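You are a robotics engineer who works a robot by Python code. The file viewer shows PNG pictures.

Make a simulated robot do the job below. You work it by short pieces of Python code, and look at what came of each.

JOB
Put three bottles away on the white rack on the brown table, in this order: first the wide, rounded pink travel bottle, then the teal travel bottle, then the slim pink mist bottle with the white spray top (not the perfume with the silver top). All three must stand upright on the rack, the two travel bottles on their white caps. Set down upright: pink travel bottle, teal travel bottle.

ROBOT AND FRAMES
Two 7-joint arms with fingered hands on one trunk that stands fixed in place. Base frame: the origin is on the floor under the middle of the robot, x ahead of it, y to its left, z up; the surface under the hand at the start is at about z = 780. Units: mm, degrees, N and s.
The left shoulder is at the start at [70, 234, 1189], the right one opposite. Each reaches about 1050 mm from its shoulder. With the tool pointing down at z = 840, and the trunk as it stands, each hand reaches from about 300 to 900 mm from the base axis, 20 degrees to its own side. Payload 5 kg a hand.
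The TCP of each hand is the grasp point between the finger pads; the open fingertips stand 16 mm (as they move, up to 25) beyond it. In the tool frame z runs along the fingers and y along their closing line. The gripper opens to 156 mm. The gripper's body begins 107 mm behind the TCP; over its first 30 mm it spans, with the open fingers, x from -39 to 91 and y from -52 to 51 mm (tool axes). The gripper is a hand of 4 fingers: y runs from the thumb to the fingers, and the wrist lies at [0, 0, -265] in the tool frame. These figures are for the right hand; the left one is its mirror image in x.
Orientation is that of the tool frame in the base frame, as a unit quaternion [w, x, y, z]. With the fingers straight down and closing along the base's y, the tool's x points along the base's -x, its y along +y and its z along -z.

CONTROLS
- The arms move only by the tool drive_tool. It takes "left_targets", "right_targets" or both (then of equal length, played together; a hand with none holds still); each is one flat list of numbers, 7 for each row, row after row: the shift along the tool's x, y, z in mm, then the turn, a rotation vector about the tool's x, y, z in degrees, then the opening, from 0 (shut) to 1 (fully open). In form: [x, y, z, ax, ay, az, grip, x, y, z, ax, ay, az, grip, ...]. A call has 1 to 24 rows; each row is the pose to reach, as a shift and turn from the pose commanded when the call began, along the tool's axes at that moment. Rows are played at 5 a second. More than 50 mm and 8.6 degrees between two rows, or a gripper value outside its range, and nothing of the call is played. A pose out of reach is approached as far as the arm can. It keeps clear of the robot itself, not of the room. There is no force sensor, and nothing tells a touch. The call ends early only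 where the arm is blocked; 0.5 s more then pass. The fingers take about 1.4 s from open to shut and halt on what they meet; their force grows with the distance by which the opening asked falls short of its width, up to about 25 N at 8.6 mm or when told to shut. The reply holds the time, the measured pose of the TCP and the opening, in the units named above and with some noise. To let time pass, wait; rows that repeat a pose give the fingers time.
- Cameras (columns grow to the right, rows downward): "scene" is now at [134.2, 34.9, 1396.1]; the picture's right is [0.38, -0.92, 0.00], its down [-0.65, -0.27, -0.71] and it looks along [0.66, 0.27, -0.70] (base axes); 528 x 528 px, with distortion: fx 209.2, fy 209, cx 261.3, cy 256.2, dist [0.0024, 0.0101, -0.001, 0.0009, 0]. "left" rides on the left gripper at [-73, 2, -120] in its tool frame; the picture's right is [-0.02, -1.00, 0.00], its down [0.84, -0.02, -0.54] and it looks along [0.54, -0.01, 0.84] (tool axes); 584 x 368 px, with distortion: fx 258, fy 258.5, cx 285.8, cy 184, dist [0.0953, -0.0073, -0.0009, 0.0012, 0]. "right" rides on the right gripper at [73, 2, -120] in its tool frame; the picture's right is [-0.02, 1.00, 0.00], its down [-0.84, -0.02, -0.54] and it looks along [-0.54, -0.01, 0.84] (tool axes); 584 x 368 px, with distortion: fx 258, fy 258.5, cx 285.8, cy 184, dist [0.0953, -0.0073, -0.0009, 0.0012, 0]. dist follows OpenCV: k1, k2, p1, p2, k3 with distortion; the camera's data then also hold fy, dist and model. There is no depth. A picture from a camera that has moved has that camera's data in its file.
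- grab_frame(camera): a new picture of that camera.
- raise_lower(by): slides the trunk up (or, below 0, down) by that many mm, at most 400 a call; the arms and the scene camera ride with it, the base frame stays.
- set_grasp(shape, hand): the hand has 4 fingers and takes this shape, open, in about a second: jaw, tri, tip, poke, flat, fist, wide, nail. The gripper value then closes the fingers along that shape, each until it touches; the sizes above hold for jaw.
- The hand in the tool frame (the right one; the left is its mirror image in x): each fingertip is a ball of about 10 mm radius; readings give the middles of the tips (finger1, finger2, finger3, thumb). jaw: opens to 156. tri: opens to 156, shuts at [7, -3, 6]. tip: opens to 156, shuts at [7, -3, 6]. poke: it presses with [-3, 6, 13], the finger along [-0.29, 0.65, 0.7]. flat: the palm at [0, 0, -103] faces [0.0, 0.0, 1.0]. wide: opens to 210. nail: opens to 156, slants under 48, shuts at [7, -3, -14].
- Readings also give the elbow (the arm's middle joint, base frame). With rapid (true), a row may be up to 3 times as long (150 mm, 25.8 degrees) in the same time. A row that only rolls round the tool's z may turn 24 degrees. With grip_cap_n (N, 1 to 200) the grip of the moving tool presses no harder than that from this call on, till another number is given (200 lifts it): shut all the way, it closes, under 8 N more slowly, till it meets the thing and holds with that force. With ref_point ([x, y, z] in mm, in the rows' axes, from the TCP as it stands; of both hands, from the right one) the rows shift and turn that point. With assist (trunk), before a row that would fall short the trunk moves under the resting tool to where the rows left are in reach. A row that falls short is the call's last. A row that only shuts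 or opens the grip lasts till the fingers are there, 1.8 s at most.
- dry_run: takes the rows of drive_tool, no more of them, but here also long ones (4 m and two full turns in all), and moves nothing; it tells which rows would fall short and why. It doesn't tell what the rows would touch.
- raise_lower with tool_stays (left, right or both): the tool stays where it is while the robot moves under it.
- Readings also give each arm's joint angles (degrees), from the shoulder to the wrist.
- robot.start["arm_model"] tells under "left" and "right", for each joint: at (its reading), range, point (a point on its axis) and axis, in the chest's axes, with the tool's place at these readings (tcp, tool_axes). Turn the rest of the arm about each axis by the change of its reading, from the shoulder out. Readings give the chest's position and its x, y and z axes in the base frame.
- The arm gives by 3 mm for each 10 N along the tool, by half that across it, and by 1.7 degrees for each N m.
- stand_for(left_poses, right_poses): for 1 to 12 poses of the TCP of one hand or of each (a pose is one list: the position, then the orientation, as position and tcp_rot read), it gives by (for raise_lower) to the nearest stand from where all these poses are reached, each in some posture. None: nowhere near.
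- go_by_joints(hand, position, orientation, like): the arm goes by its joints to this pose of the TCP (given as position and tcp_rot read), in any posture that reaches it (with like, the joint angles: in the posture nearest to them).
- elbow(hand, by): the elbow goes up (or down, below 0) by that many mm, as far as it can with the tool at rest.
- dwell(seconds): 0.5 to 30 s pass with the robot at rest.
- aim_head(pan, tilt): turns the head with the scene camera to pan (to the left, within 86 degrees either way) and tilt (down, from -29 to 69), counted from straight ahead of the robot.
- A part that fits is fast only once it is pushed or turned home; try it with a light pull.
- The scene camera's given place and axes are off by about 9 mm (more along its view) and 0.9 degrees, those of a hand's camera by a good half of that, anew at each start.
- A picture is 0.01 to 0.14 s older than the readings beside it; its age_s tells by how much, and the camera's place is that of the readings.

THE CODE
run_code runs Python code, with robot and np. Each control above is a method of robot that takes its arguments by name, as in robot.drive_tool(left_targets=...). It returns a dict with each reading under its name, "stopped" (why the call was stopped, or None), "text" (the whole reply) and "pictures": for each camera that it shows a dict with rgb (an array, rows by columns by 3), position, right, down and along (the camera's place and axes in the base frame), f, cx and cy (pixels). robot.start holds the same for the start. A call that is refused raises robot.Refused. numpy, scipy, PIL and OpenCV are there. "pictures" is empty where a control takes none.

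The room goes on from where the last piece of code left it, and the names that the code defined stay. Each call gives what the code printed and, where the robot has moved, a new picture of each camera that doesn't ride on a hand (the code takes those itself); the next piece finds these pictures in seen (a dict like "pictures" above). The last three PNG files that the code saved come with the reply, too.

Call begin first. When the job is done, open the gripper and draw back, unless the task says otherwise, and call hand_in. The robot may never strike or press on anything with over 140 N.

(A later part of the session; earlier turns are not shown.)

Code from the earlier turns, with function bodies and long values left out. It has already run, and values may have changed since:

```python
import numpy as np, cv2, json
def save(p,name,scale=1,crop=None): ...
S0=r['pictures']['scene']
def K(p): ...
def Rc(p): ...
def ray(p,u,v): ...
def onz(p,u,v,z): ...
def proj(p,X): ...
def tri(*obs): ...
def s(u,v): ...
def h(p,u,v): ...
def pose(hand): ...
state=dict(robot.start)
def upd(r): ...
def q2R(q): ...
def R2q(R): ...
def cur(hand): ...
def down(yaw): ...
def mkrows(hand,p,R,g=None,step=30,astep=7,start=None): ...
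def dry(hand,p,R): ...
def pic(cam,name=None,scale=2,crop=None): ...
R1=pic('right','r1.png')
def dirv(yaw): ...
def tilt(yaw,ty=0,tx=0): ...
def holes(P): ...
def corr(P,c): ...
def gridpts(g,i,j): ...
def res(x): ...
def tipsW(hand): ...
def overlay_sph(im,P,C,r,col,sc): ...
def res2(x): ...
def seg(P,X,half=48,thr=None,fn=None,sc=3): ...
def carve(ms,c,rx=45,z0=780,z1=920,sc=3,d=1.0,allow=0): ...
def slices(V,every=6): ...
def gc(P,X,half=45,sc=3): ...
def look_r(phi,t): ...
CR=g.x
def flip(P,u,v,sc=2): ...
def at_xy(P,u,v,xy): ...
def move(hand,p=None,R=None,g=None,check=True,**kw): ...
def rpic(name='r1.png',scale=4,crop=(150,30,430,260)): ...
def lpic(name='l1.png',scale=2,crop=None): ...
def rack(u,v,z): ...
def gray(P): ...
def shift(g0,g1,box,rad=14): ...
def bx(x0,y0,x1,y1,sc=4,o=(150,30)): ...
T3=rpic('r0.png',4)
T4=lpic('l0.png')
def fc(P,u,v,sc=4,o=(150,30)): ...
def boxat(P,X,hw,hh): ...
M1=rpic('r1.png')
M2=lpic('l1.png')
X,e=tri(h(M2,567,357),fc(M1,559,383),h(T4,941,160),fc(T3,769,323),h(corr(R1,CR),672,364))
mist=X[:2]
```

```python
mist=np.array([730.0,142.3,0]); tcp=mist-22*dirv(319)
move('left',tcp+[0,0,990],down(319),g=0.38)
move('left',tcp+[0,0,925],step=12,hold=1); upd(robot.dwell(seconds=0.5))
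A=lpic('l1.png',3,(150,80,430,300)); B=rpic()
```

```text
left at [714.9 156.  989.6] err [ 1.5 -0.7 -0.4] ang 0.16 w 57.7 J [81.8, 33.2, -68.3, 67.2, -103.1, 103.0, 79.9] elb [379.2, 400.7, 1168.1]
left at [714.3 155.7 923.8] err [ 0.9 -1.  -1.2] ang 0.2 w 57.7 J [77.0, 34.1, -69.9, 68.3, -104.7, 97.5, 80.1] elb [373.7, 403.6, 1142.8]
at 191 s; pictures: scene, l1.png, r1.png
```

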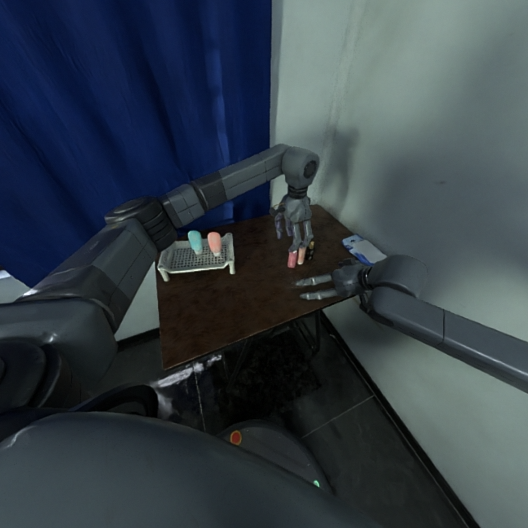

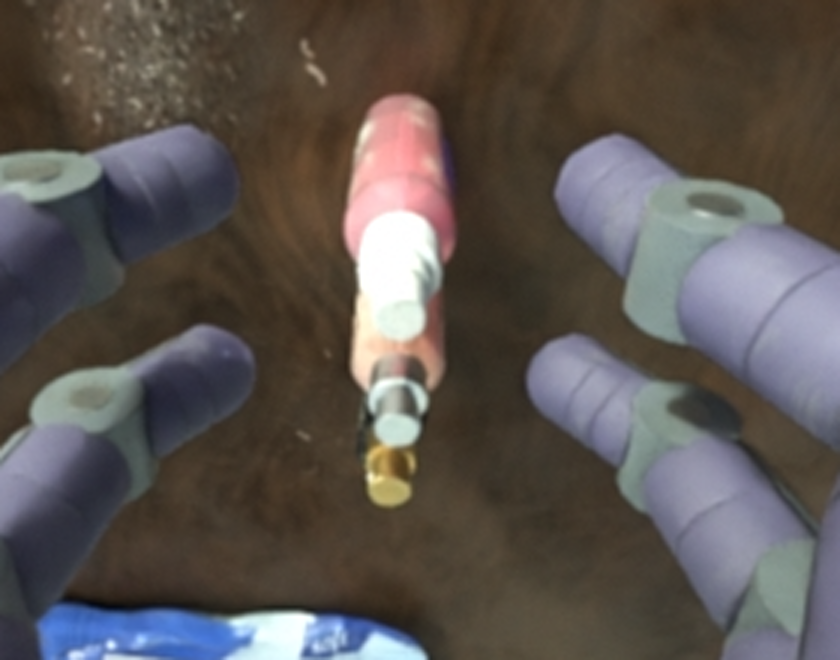

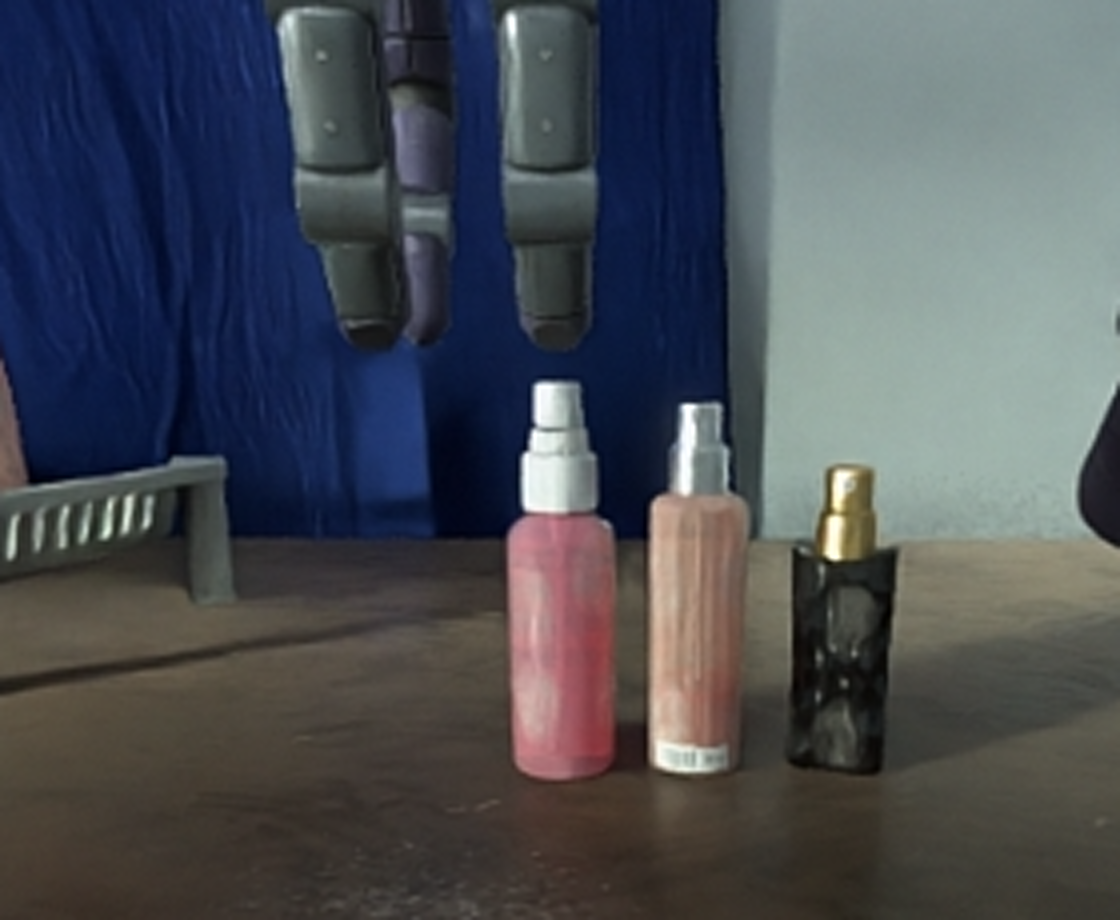

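```python
tcp=tcp+0.8*dirv(319)+0.5*dirv(49)
move('left',tcp+[0,0,849],step=10,hold=1)
move('left',g=0.28,grip_cap_n=7); upd(robot.dwell(seconds=0.5))
A=lpic('l1.png',3,(150,80,430,300)); B=rpic()
```

```text
left at [714.1 156.3 848.2] err [-0.2 -0.3 -0.8] ang 0.42 w 57.7 J [72.1, 33.6, -71.8, 66.6, -106.7, 91.2, 79.1] elb [368.3, 402.4, 1114.1]
left at [714.2 156.3 848.6] err [-0.1 -0.3 -0.4] ang 0.34 w 44.5 J [72.1, 33.6, -71.8, 66.6, -106.7, 91.2, 79.2] elb [368.3, 402.4, 1114.1]
at 194 s; pictures: scene, l1.png, r1.png
```

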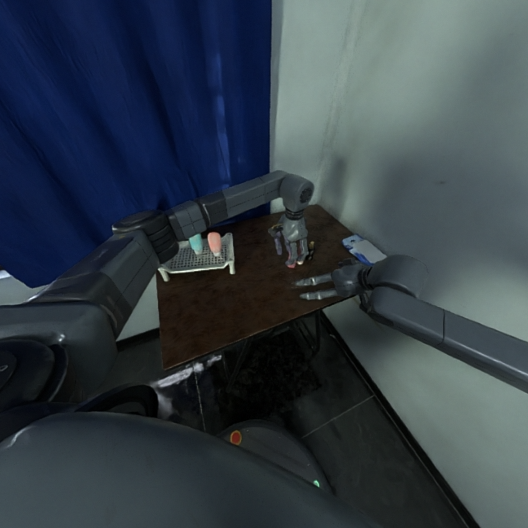

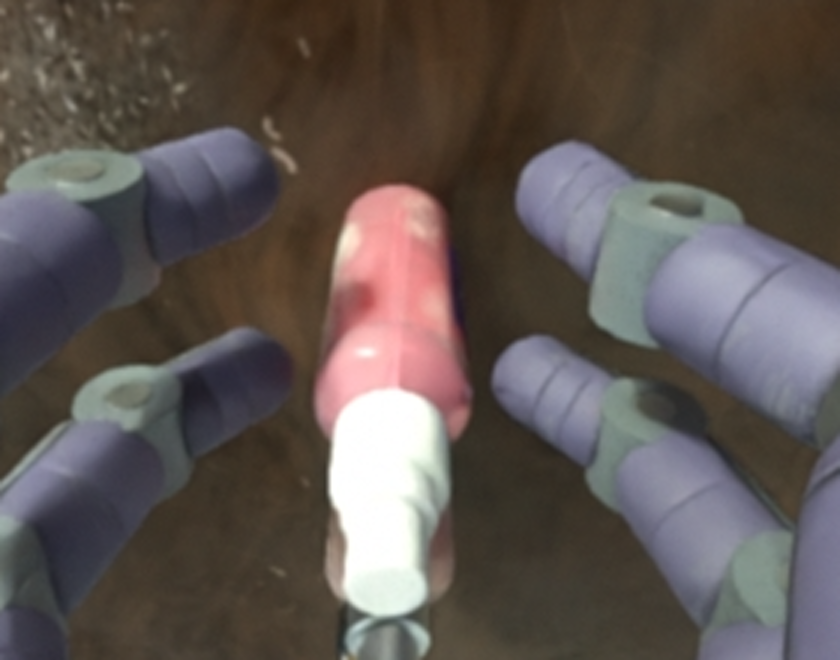

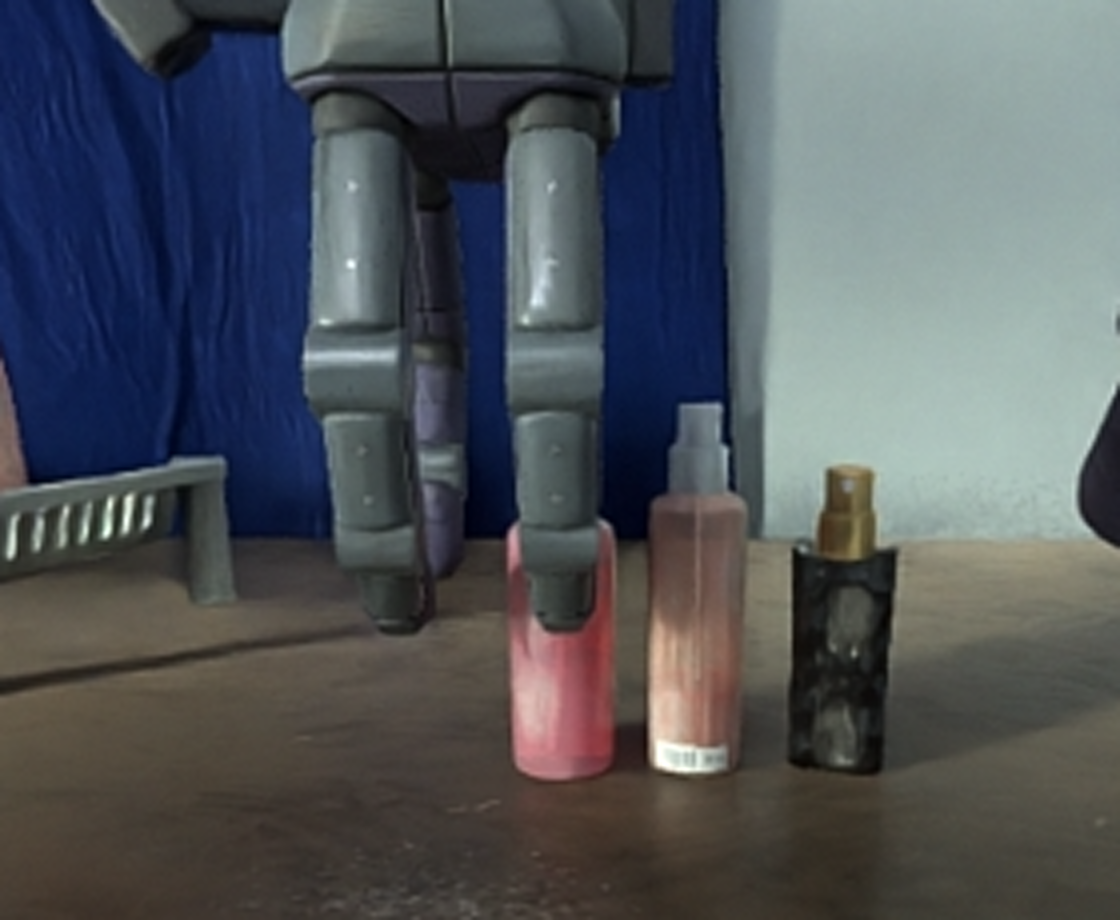

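```python
move('left',g=0.0,hold=3,grip_cap_n=7); upd(robot.dwell(seconds=1))
print(state['left_grip_width'],state['left_fingertips'])
A=lpic('l1.png',3,(150,80,430,300)); B=rpic()
```

```text
left at [714.2 156.2 848.4] err [-0.1 -0.4 -0.6] ang 0.36 w 9.0 J [72.1, 33.6, -71.8, 66.6, -106.7, 91.2, 79.1] elb [368.3, 402.4, 1114.1]
9.0 [[-21.7, 6.4, 6.4], [21.8, 24.2, 5.9], [22.1, -22.6, 6.1], [-21.9, -8.7, 5.7]]
at 202 s; pictures: scene, l1.png, r1.png
```

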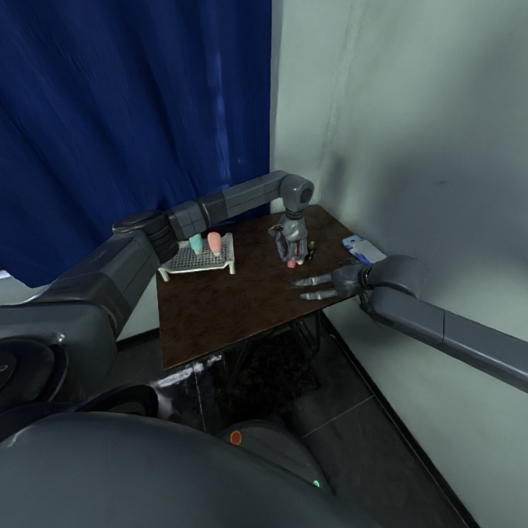

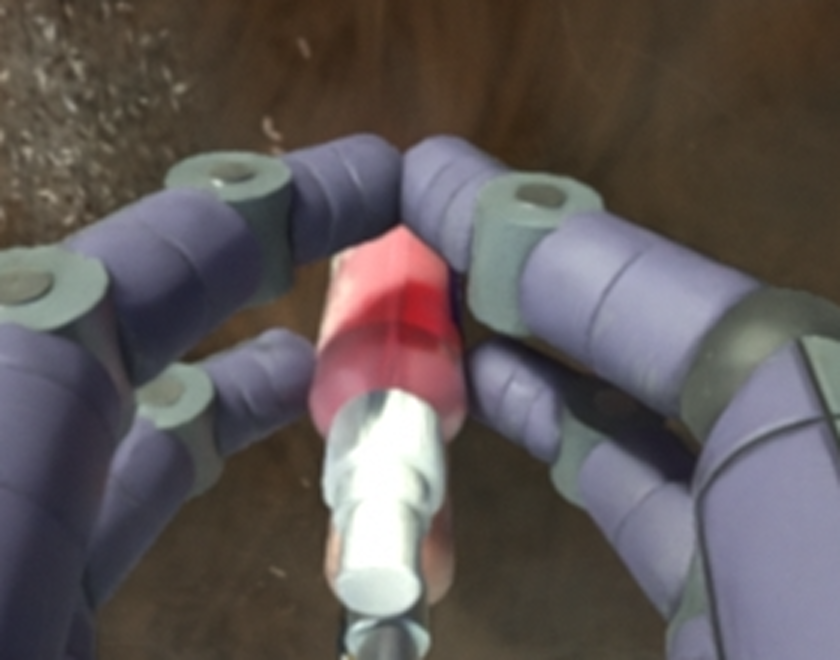

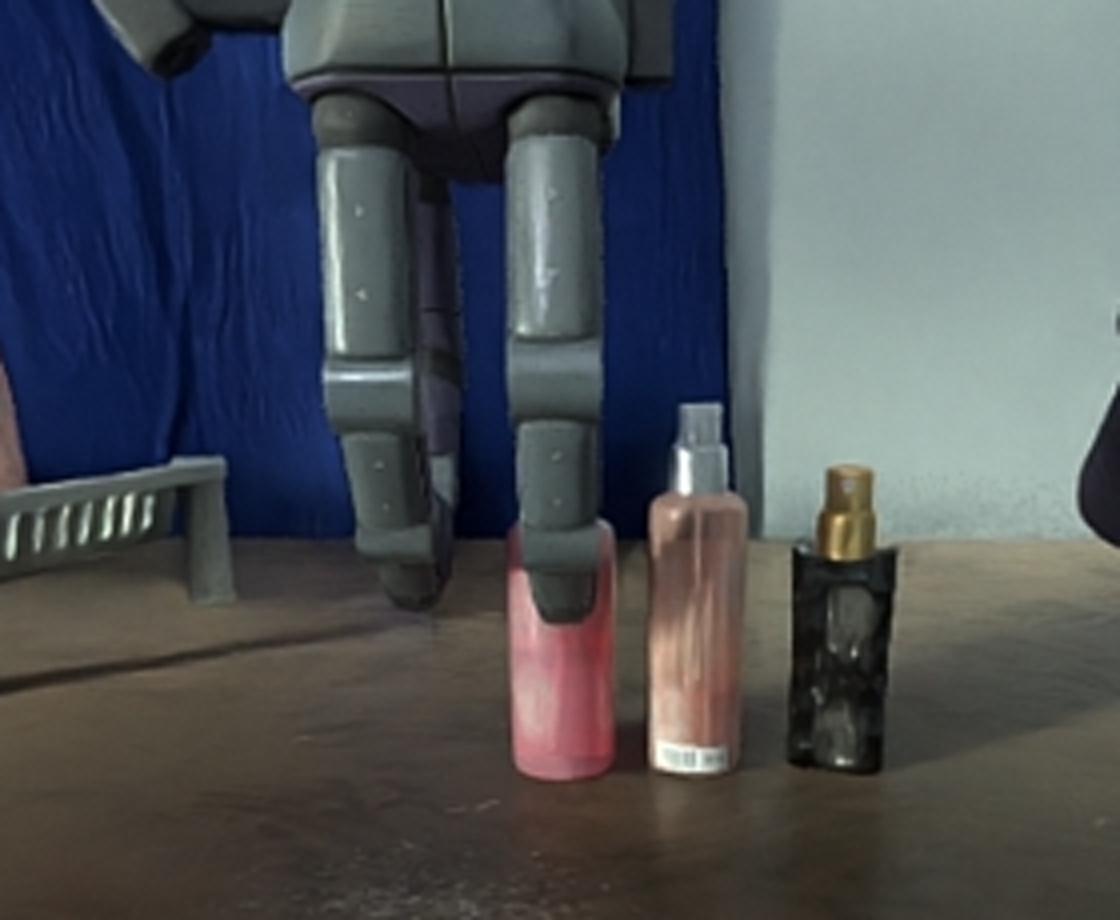

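```python
move('left',tcp+[0,0,859],step=4,hold=1); upd(robot.dwell(seconds=1.5))
print(state['left_grip_width'],state['left_fingertips'])
A=lpic('l1.png',3,(150,80,430,300)); B=rpic()
```

```text
left at [714.4 157.1 857.2] err [ 0.1  0.5 -1.8] ang 0.16 w 8.9 J [72.7, 33.7, -71.6, 67.0, -106.5, 92.0, 79.3] elb [369.1, 401.5, 1115.2]
8.9 [[-21.7, 6.4, 6.4], [21.8, 24.2, 5.9], [22.1, -22.6, 6.1], [-21.9, -8.7, 5.7]]
at 207 s; pictures: scene, l1.png, r1.png
```

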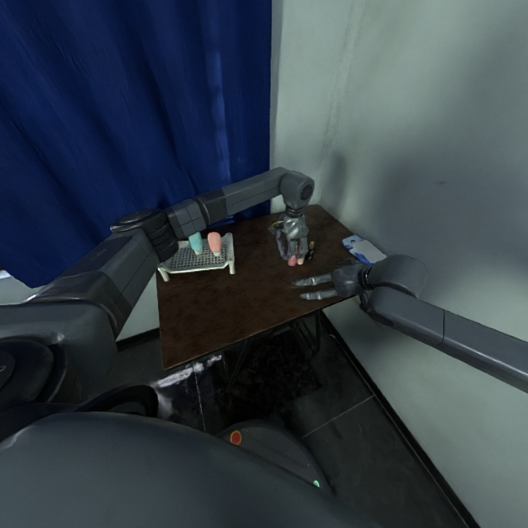

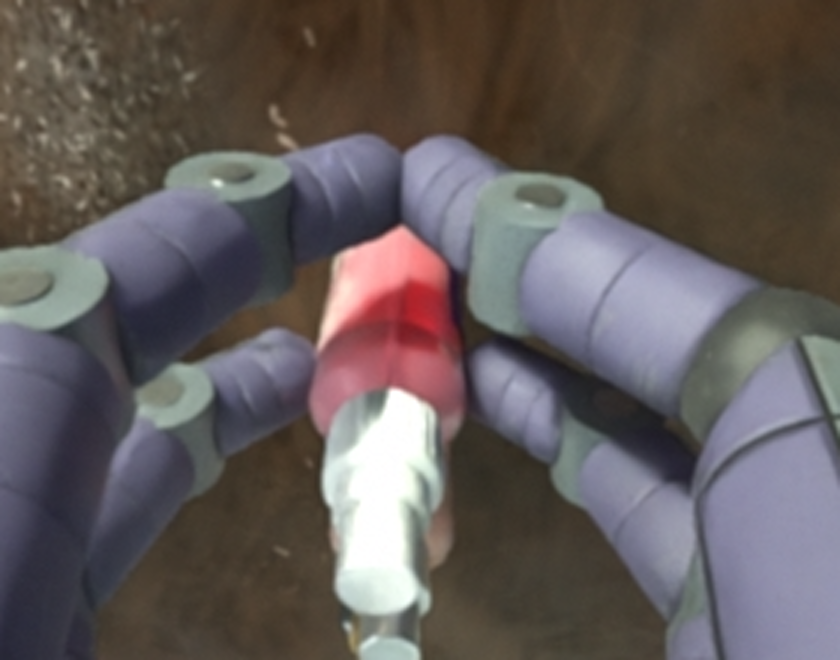

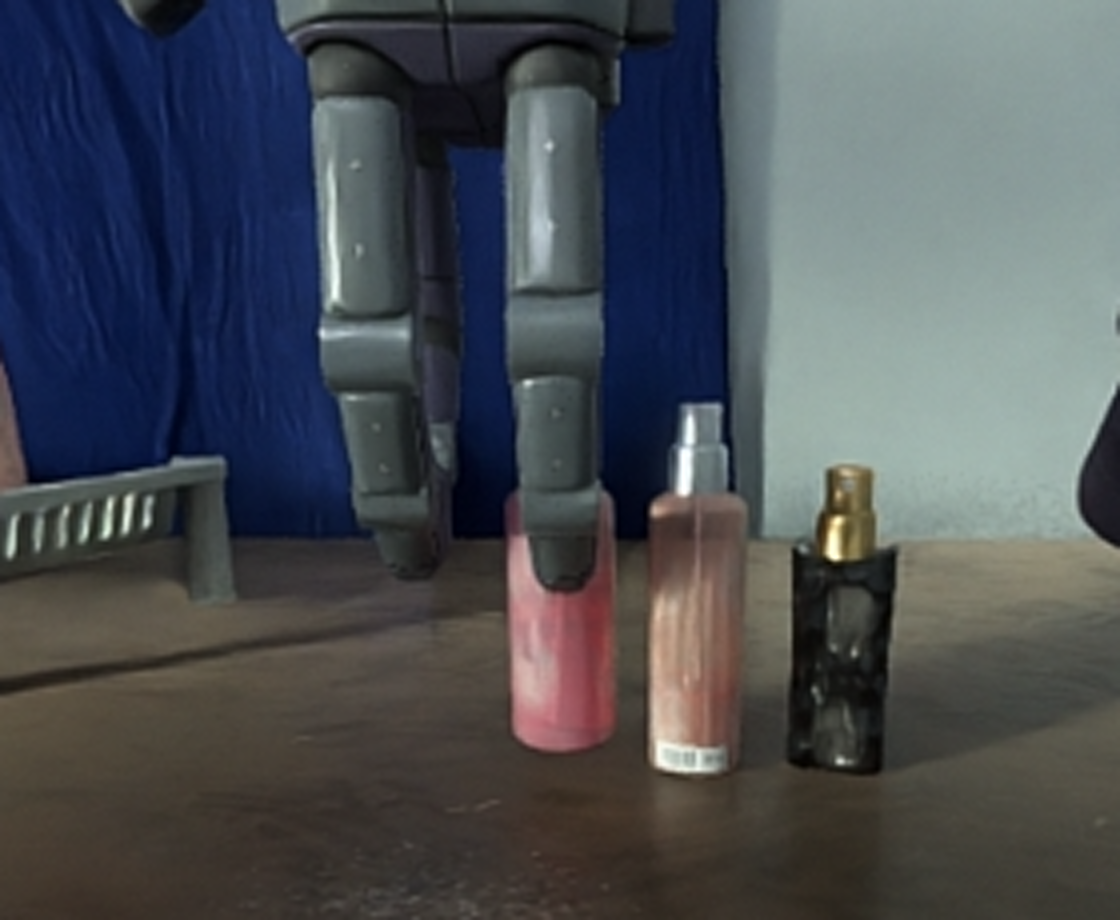

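```python
move('left',tcp-30*dirv(319)+[0,0,885],step=6)
move('left',tcp-60*dirv(319)+[0,0,980],step=10)
A=lpic('l0.png',3,(150,80,430,300))
move('left',[560,330,1030],down(310),step=14)
move('left',[520,500,1030],down(301),step=14)
move('left',rack(-94,-10,1030),step=12)
move('right',[580,20,970],look_r(52,35))
move('right',[510,170,980],look_r(58,30))
move('right',[470,330,910],look_r(60,36),hold=1)
move('left',rack(-94,-10,930),step=10,hold=1); upd(robot.dwell(seconds=0.5))
print(state['left_grip_width'],state['left_fingertips'])
A=lpic('l1.png',3,(150,80,430,300)); B=rpic()
```

```text
left at [691.2 174.3 884.6] err [-0.5 -2.  -0.4] ang 0.34 w 8.9 J [73.1, 39.0, -70.5, 73.9, -104.9, 94.4, 80.9] elb [352.6, 431.1, 1126.0]
left at [669.  195.4 979.5] err [-0.  -0.5 -0.5] ang 0.32 w 8.9 J [78.4, 43.4, -67.1, 79.7, -101.1, 102.7, 82.2] elb [343.7, 453.8, 1156.1]
left at [ 559.2  329.5 1030. ] err [-0.8 -0.5  0. ] ang 0.41 w 8.9 J [75.8, 69.7, -61.1, 99.4, -92.2, 106.0, 68.4] elb [218.2, 551.4, 1177.4]
left at [ 520.5  499.1 1029.5] err [ 0.5 -0.9 -0.5] ang 0.14 w 8.9 J [71.5, 87.7, -58.8, 94.7, -89.7, 102.8, 37.8] elb [115.4, 583.3, 1200.2]
left at [ 546.8  571.9 1028.8] err [-0.6 -0.6 -1.2] ang 0.27 w 8.9 J [71.2, 84.4, -57.7, 81.7, -93.8, 103.3, 27.2] elb [136.8, 578.8, 1202.9]
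right at [579.6  19.8 966.4] err [-0.4 -0.2 -3.6] ang 0.4 w 156.1 J [77.6, 52.7, -84.3, 131.5, 64.5, -60.5, -59.3] elb [303.0, -491.6, 1155.6]
right at [510.  170.3 978.9] err [ 0.   0.3 -1.1] ang 0.3 w 156.1 J [82.8, 28.3, -86.7, 125.5, 64.9, -70.4, -48.1] elb [390.9, -369.8, 1160.5]
right at [471.4 331.7 909.5] err [ 1.4  1.7 -0.5] ang 0.4 w 156.1 J [76.4, 5.8, -95.8, 109.8, 46.8, -63.7, -37.6] elb [412.6, -237.5, 1113.8]
left at [547.3 571.7 929.2] err [-0.1 -0.8 -0.8] ang 0.14 w 8.9 J [62.8, 86.1, -62.0, 83.3, -91.9, 90.8, 27.7] elb [121.7, 582.8, 1189.5]
8.9 [[-21.7, 6.4, 6.4], [21.8, 24.2, 5.9], [22.1, -22.6, 6.1], [-21.9, -8.7, 5.7]]
at 232 s; pictures: scene, l0.png, l1.png, r1.png
```

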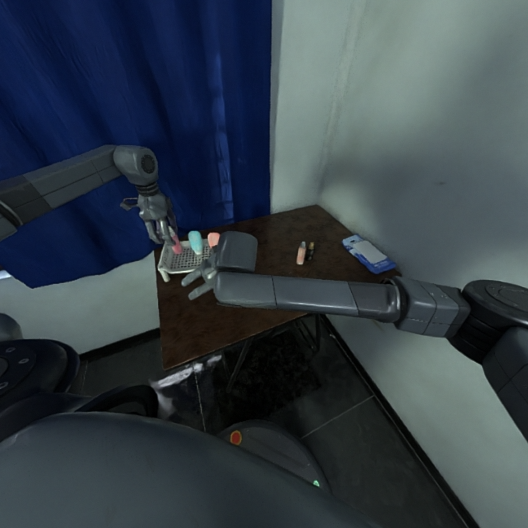

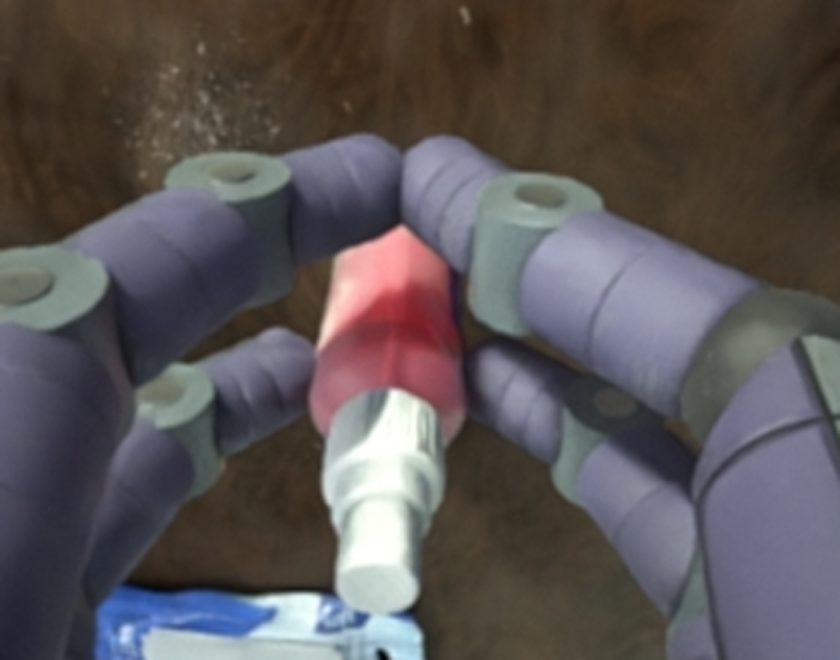

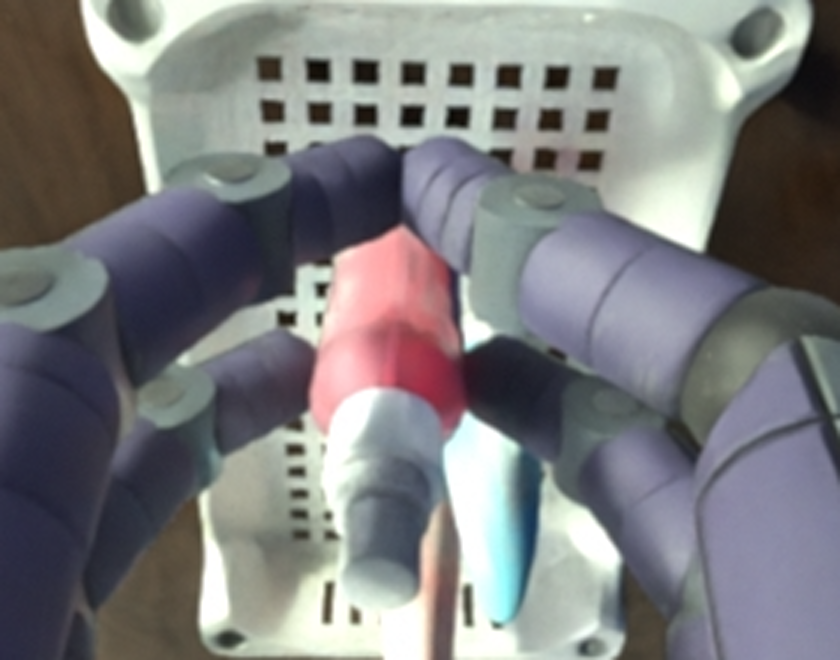

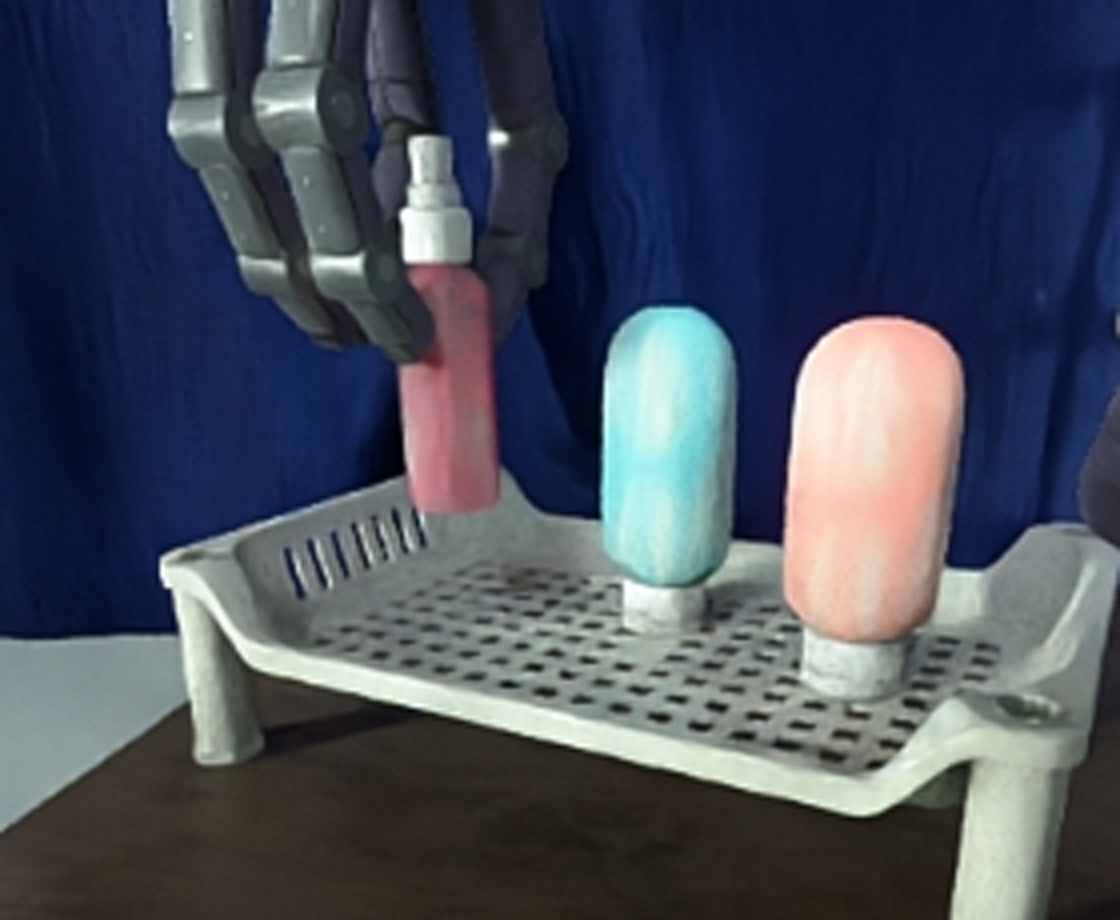

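```python
c=rack(-72,-10,0)[:2]
print(c,at_xy(*fc(B,431,140),c),at_xy(*fc(B,455,495),c))
move('left',rack(-94,-10,894),step=8,hold=1); upd(robot.dwell(seconds=0.5)); B=rpic('r0.png'); g0=gray(B)
capb=boxat(B,rack(-72,-10,894+18),12,14); finb=boxat(B,rack(-94,-60,894+50),26,12); rackb=bx(160,540,260,700)
for z in [890,887.5,886,884.7,883.5]:
    move('left',rack(-94,-10,z),step=3); upd(robot.dwell(seconds=0.5)); B=rpic(); g1=gray(B)
    print(z,'bottle',shift(g0,g1,capb),'finger',shift(g0,g1,finb),'rack',shift(g0,g1,rackb),state['left_grip_width'])
A=lpic('l1.png',3,(150,80,430,300))
```

```text
[558.719 553.618] [557.494 554.159 977.796] [558.649 553.649 864.923]
left at [548.3 571.9 892.9] err [ 0.9 -0.6 -1.1] ang 0.14 w 8.9 J [60.1, 85.8, -63.6, 82.9, -91.7, 86.5, 27.6] elb [126.0, 579.4, 1184.9]
left at [547.6 572.5 889. ] err [ 0.2  0.  -1. ] ang 0.14 w 8.9 J [59.8, 85.7, -63.7, 82.8, -91.8, 86.0, 27.6] elb [128.1, 581.5, 1186.3]
890 bottle (0.38, 3.62, 0.98) finger (0.75, 4.12, 0.96) rack (0.0, 0.0, 1.0) 8.9
left at [548.  572.1 887.7] err [ 0.6 -0.4  0.2] ang 0.14 w 8.9 J [59.6, 85.6, -63.8, 82.7, -91.8, 85.8, 27.5] elb [125.5, 582.7, 1184.4]
887.5 bottle (0.5, 5.25, 0.98) finger (1.0, 6.38, 0.95) rack (0.0, 0.0, 1.0) 8.9
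left at [547.6 571.5 885. ] err [ 0.2 -1.  -1. ] ang 0.14 w 8.9 J [59.5, 85.6, -63.9, 82.7, -91.7, 85.6, 27.6] elb [128.5, 581.8, 1184.6]
886 bottle (0.75, 6.5, 0.98) finger (1.25, 7.75, 0.94) rack (0.0, 0.0, 1.0) 8.9
left at [547.3 571.6 884.7] err [-0.1 -0.9  0. ] ang 0.14 w 8.9 J [59.4, 85.7, -63.9, 82.8, -91.7, 85.4, 27.5] elb [124.7, 579.5, 1185.8]
884.7 bottle (0.38, 6.88, 0.98) finger (0.88, 8.38, 0.94) rack (0.12, 0.0, 0.99) 8.9
left at [545.9 572.5 885.4] err [-1.5  0.   1.9] ang 0.08 w 9.0 J [59.3, 85.7, -63.9, 82.7, -91.6, 85.3, 27.5] elb [124.7, 579.5, 1185.8]
883.5 bottle (0.5, 7.0, 0.98) finger (1.12, 8.75, 0.93) rack (0.12, 0.0, 0.99) 9.0
at 247 s; pictures: scene, r0.png, r1.png, l1.png
```

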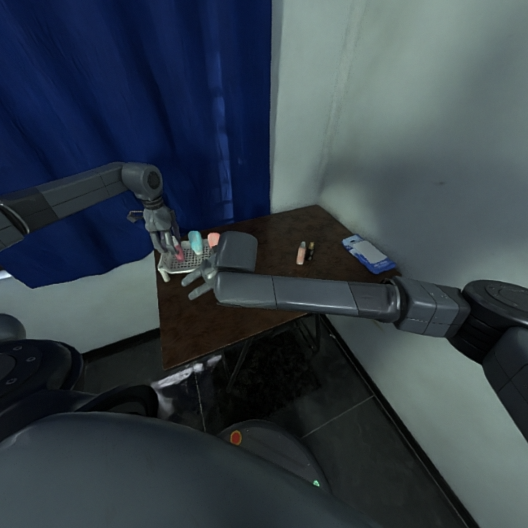

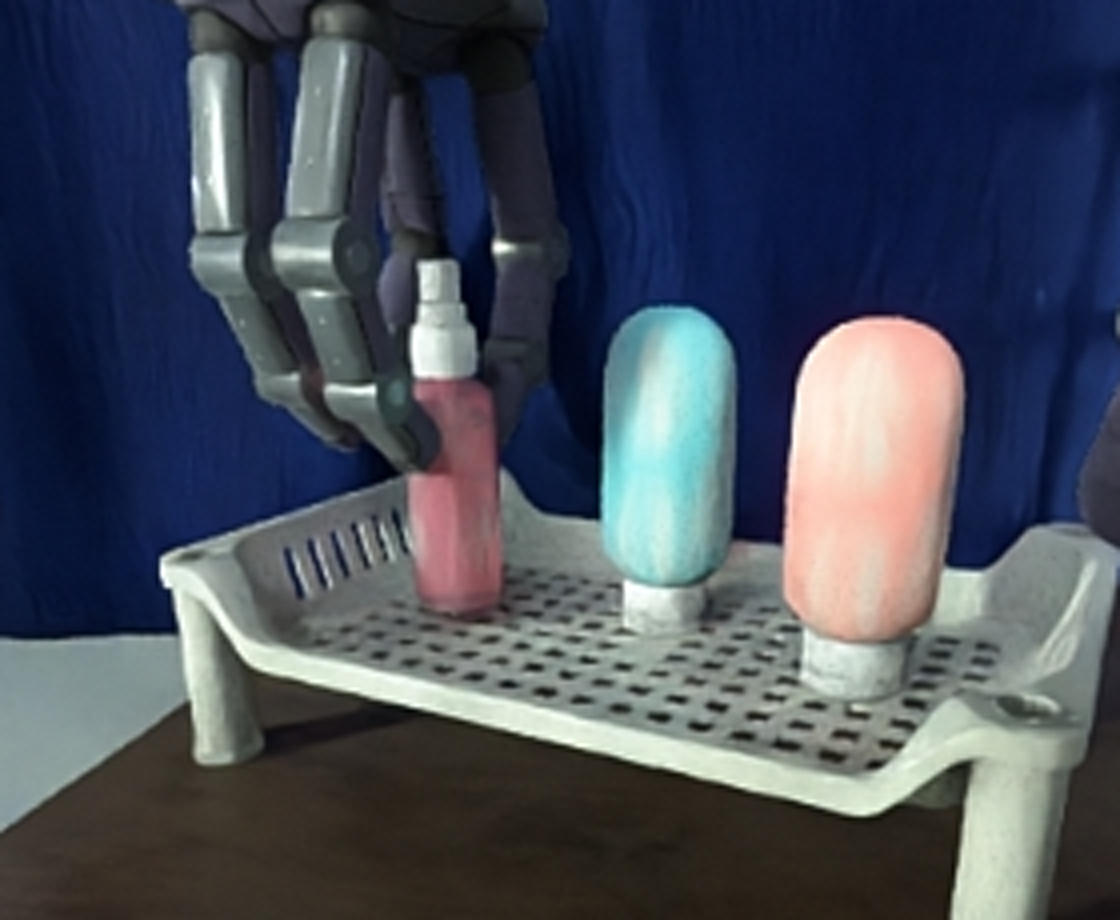

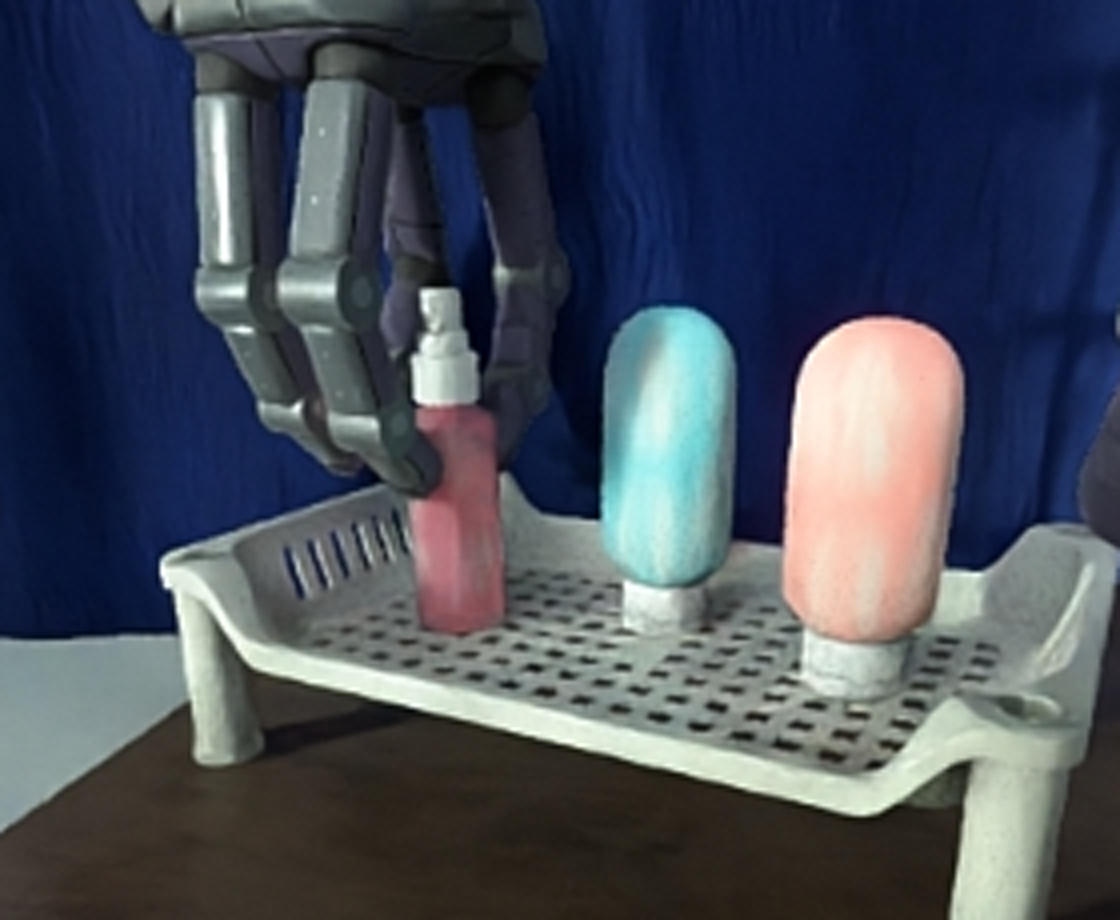

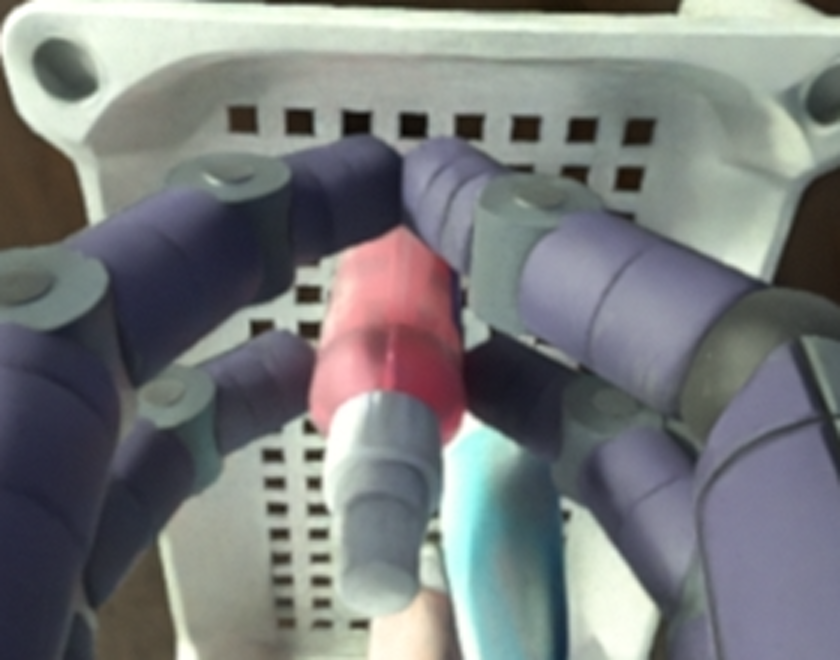

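```python
move('left',rack(-94,-10,884.6))
move('left',g=0.24); upd(robot.dwell(seconds=1)); print(state['left_fingertips'])
A=lpic('l0.png',3,(150,80,430,300))
move('left',g=0.38); upd(robot.dwell(seconds=0.5)); print(state['left_fingertips'])
A=lpic('l1.png',3,(150,80,430,300)); B=rpic()
```

```text
left at [546.1 572.2 885.6] err [-1.3 -0.3  1. ] ang 0.14 w 9.0 J [59.4, 85.6, -63.8, 82.7, -91.7, 85.4, 27.5] elb [123.4, 582.1, 1185.1]
left at [546.  572.5 885.1] err [-1.4  0.   0.5] ang 0.14 w 37.2 J [59.3, 85.6, -63.9, 82.7, -91.7, 85.4, 27.5] elb [123.4, 582.1, 1185.1]
[[-22.0, 27.3, 6.6], [22.0, 28.2, 6.4], [21.7, -28.8, 5.9], [-21.9, -27.7, 5.8]]
left at [546.1 572.4 885.2] err [-1.3 -0.1  0.6] ang 0.14 w 59.0 J [59.3, 85.6, -63.9, 82.7, -91.7, 85.4, 27.5] elb [123.4, 582.1, 1185.1]
[[-22.6, 39.3, 6.3], [21.5, 39.1, 6.1], [21.5, -39.1, 6.0], [-21.9, -39.1, 5.6]]
at 253 s; pictures: scene, l0.png, l1.png, r1.png
```

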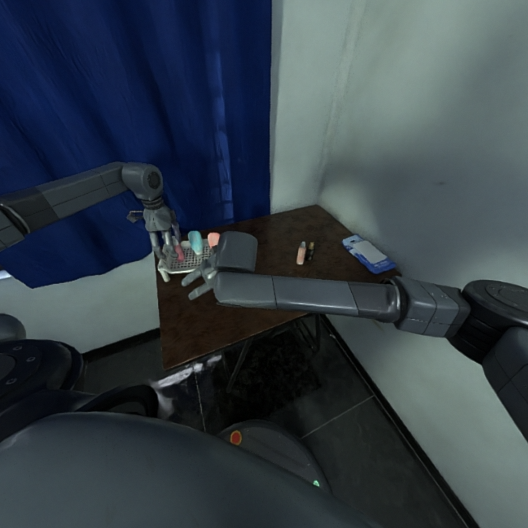

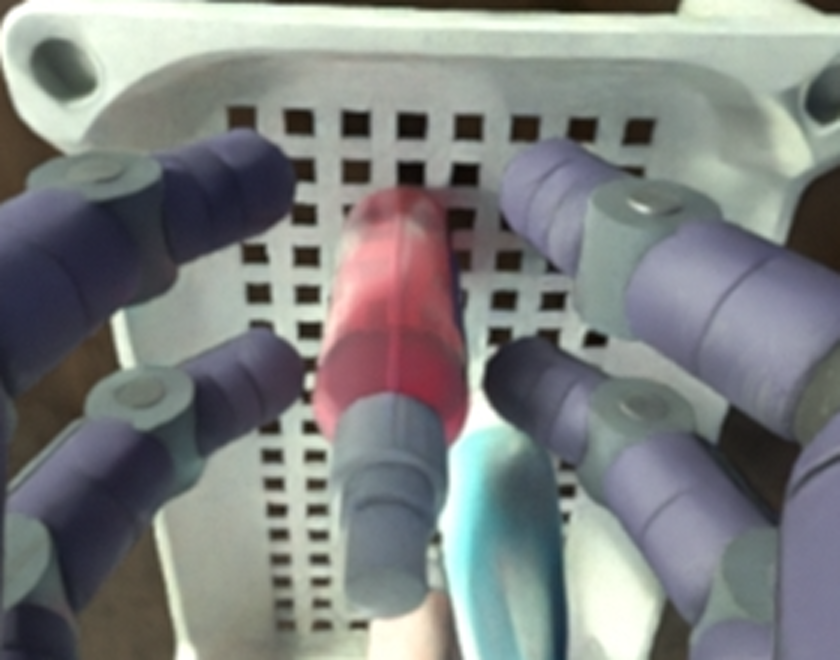

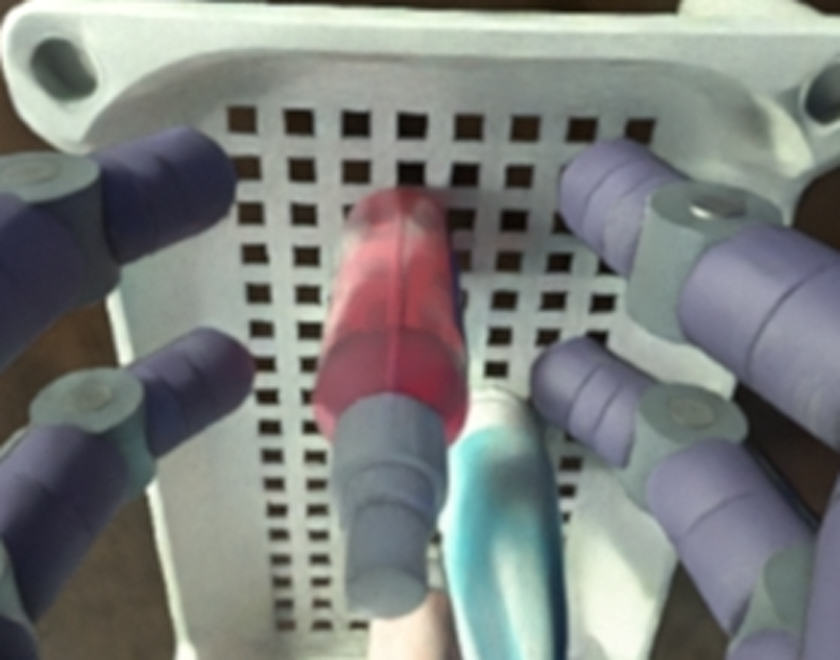

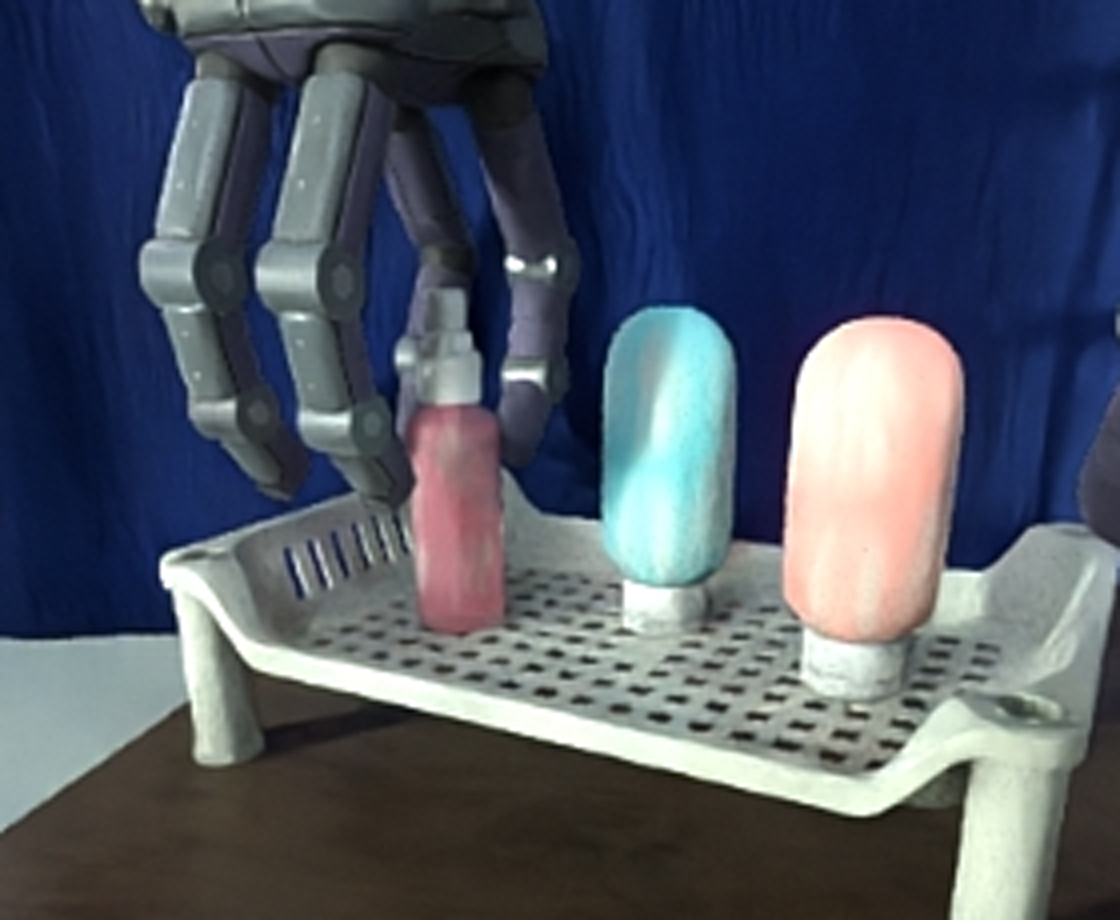

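```python
move('left',rack(-94,-10,1050),step=15)
move('left',[446,560,1088],g=1.0)
upd(robot.dwell(seconds=3)); B=rpic('r1.png')
move('right',[480,200,1010],look_r(58,25))
move('right',[540,-100,1050],look_r(55,8),hold=1)
upd(robot.dwell(seconds=3))
F=rpic('r0.png',2,None)
S1=pic('scene')
save(np.vstack([S0['rgb'][200:320,140:420],S1['rgb'][200:320,140:420]]),'s.png',4)
print(state['left_grip_width'],state['right_grip_width'],state['chest position'])
```

```text
left at [ 547.4  571.5 1051.1] err [-0.  -1.   1.1] ang 0.14 w 59.0 J [69.8, 83.4, -53.2, 81.1, -95.0, 106.2, 27.2] elb [137.0, 581.2, 1202.0]
left at [ 446.   559.3 1087.6] err [ 0.  -0.7 -0.4] ang 0.14 w 155.3 J [68.4, 101.1, -52.8, 97.5, -83.8, 105.4, 29.4] elb [35.2, 583.9, 1237.1]
right at [ 478.9  199.7 1008.5] err [-1.1 -0.3 -1.5] ang 0.57 w 156.1 J [84.3, 20.2, -82.9, 122.5, 70.7, -78.7, -45.3] elb [406.9, -322.2, 1174.8]
right at [ 537.8  -99.4 1047.2] err [-2.2  0.6 -2.8] ang 0.22 w 156.1 J [87.2, 53.2, -72.2, 126.2, 95.4, -95.7, -71.6] elb [305.2, -497.2, 1202.0]
155.3 156.1 [0.6, 0.1, 1204.5]
at 268 s; pictures: scene, r1.png, r0.png, s.png
```

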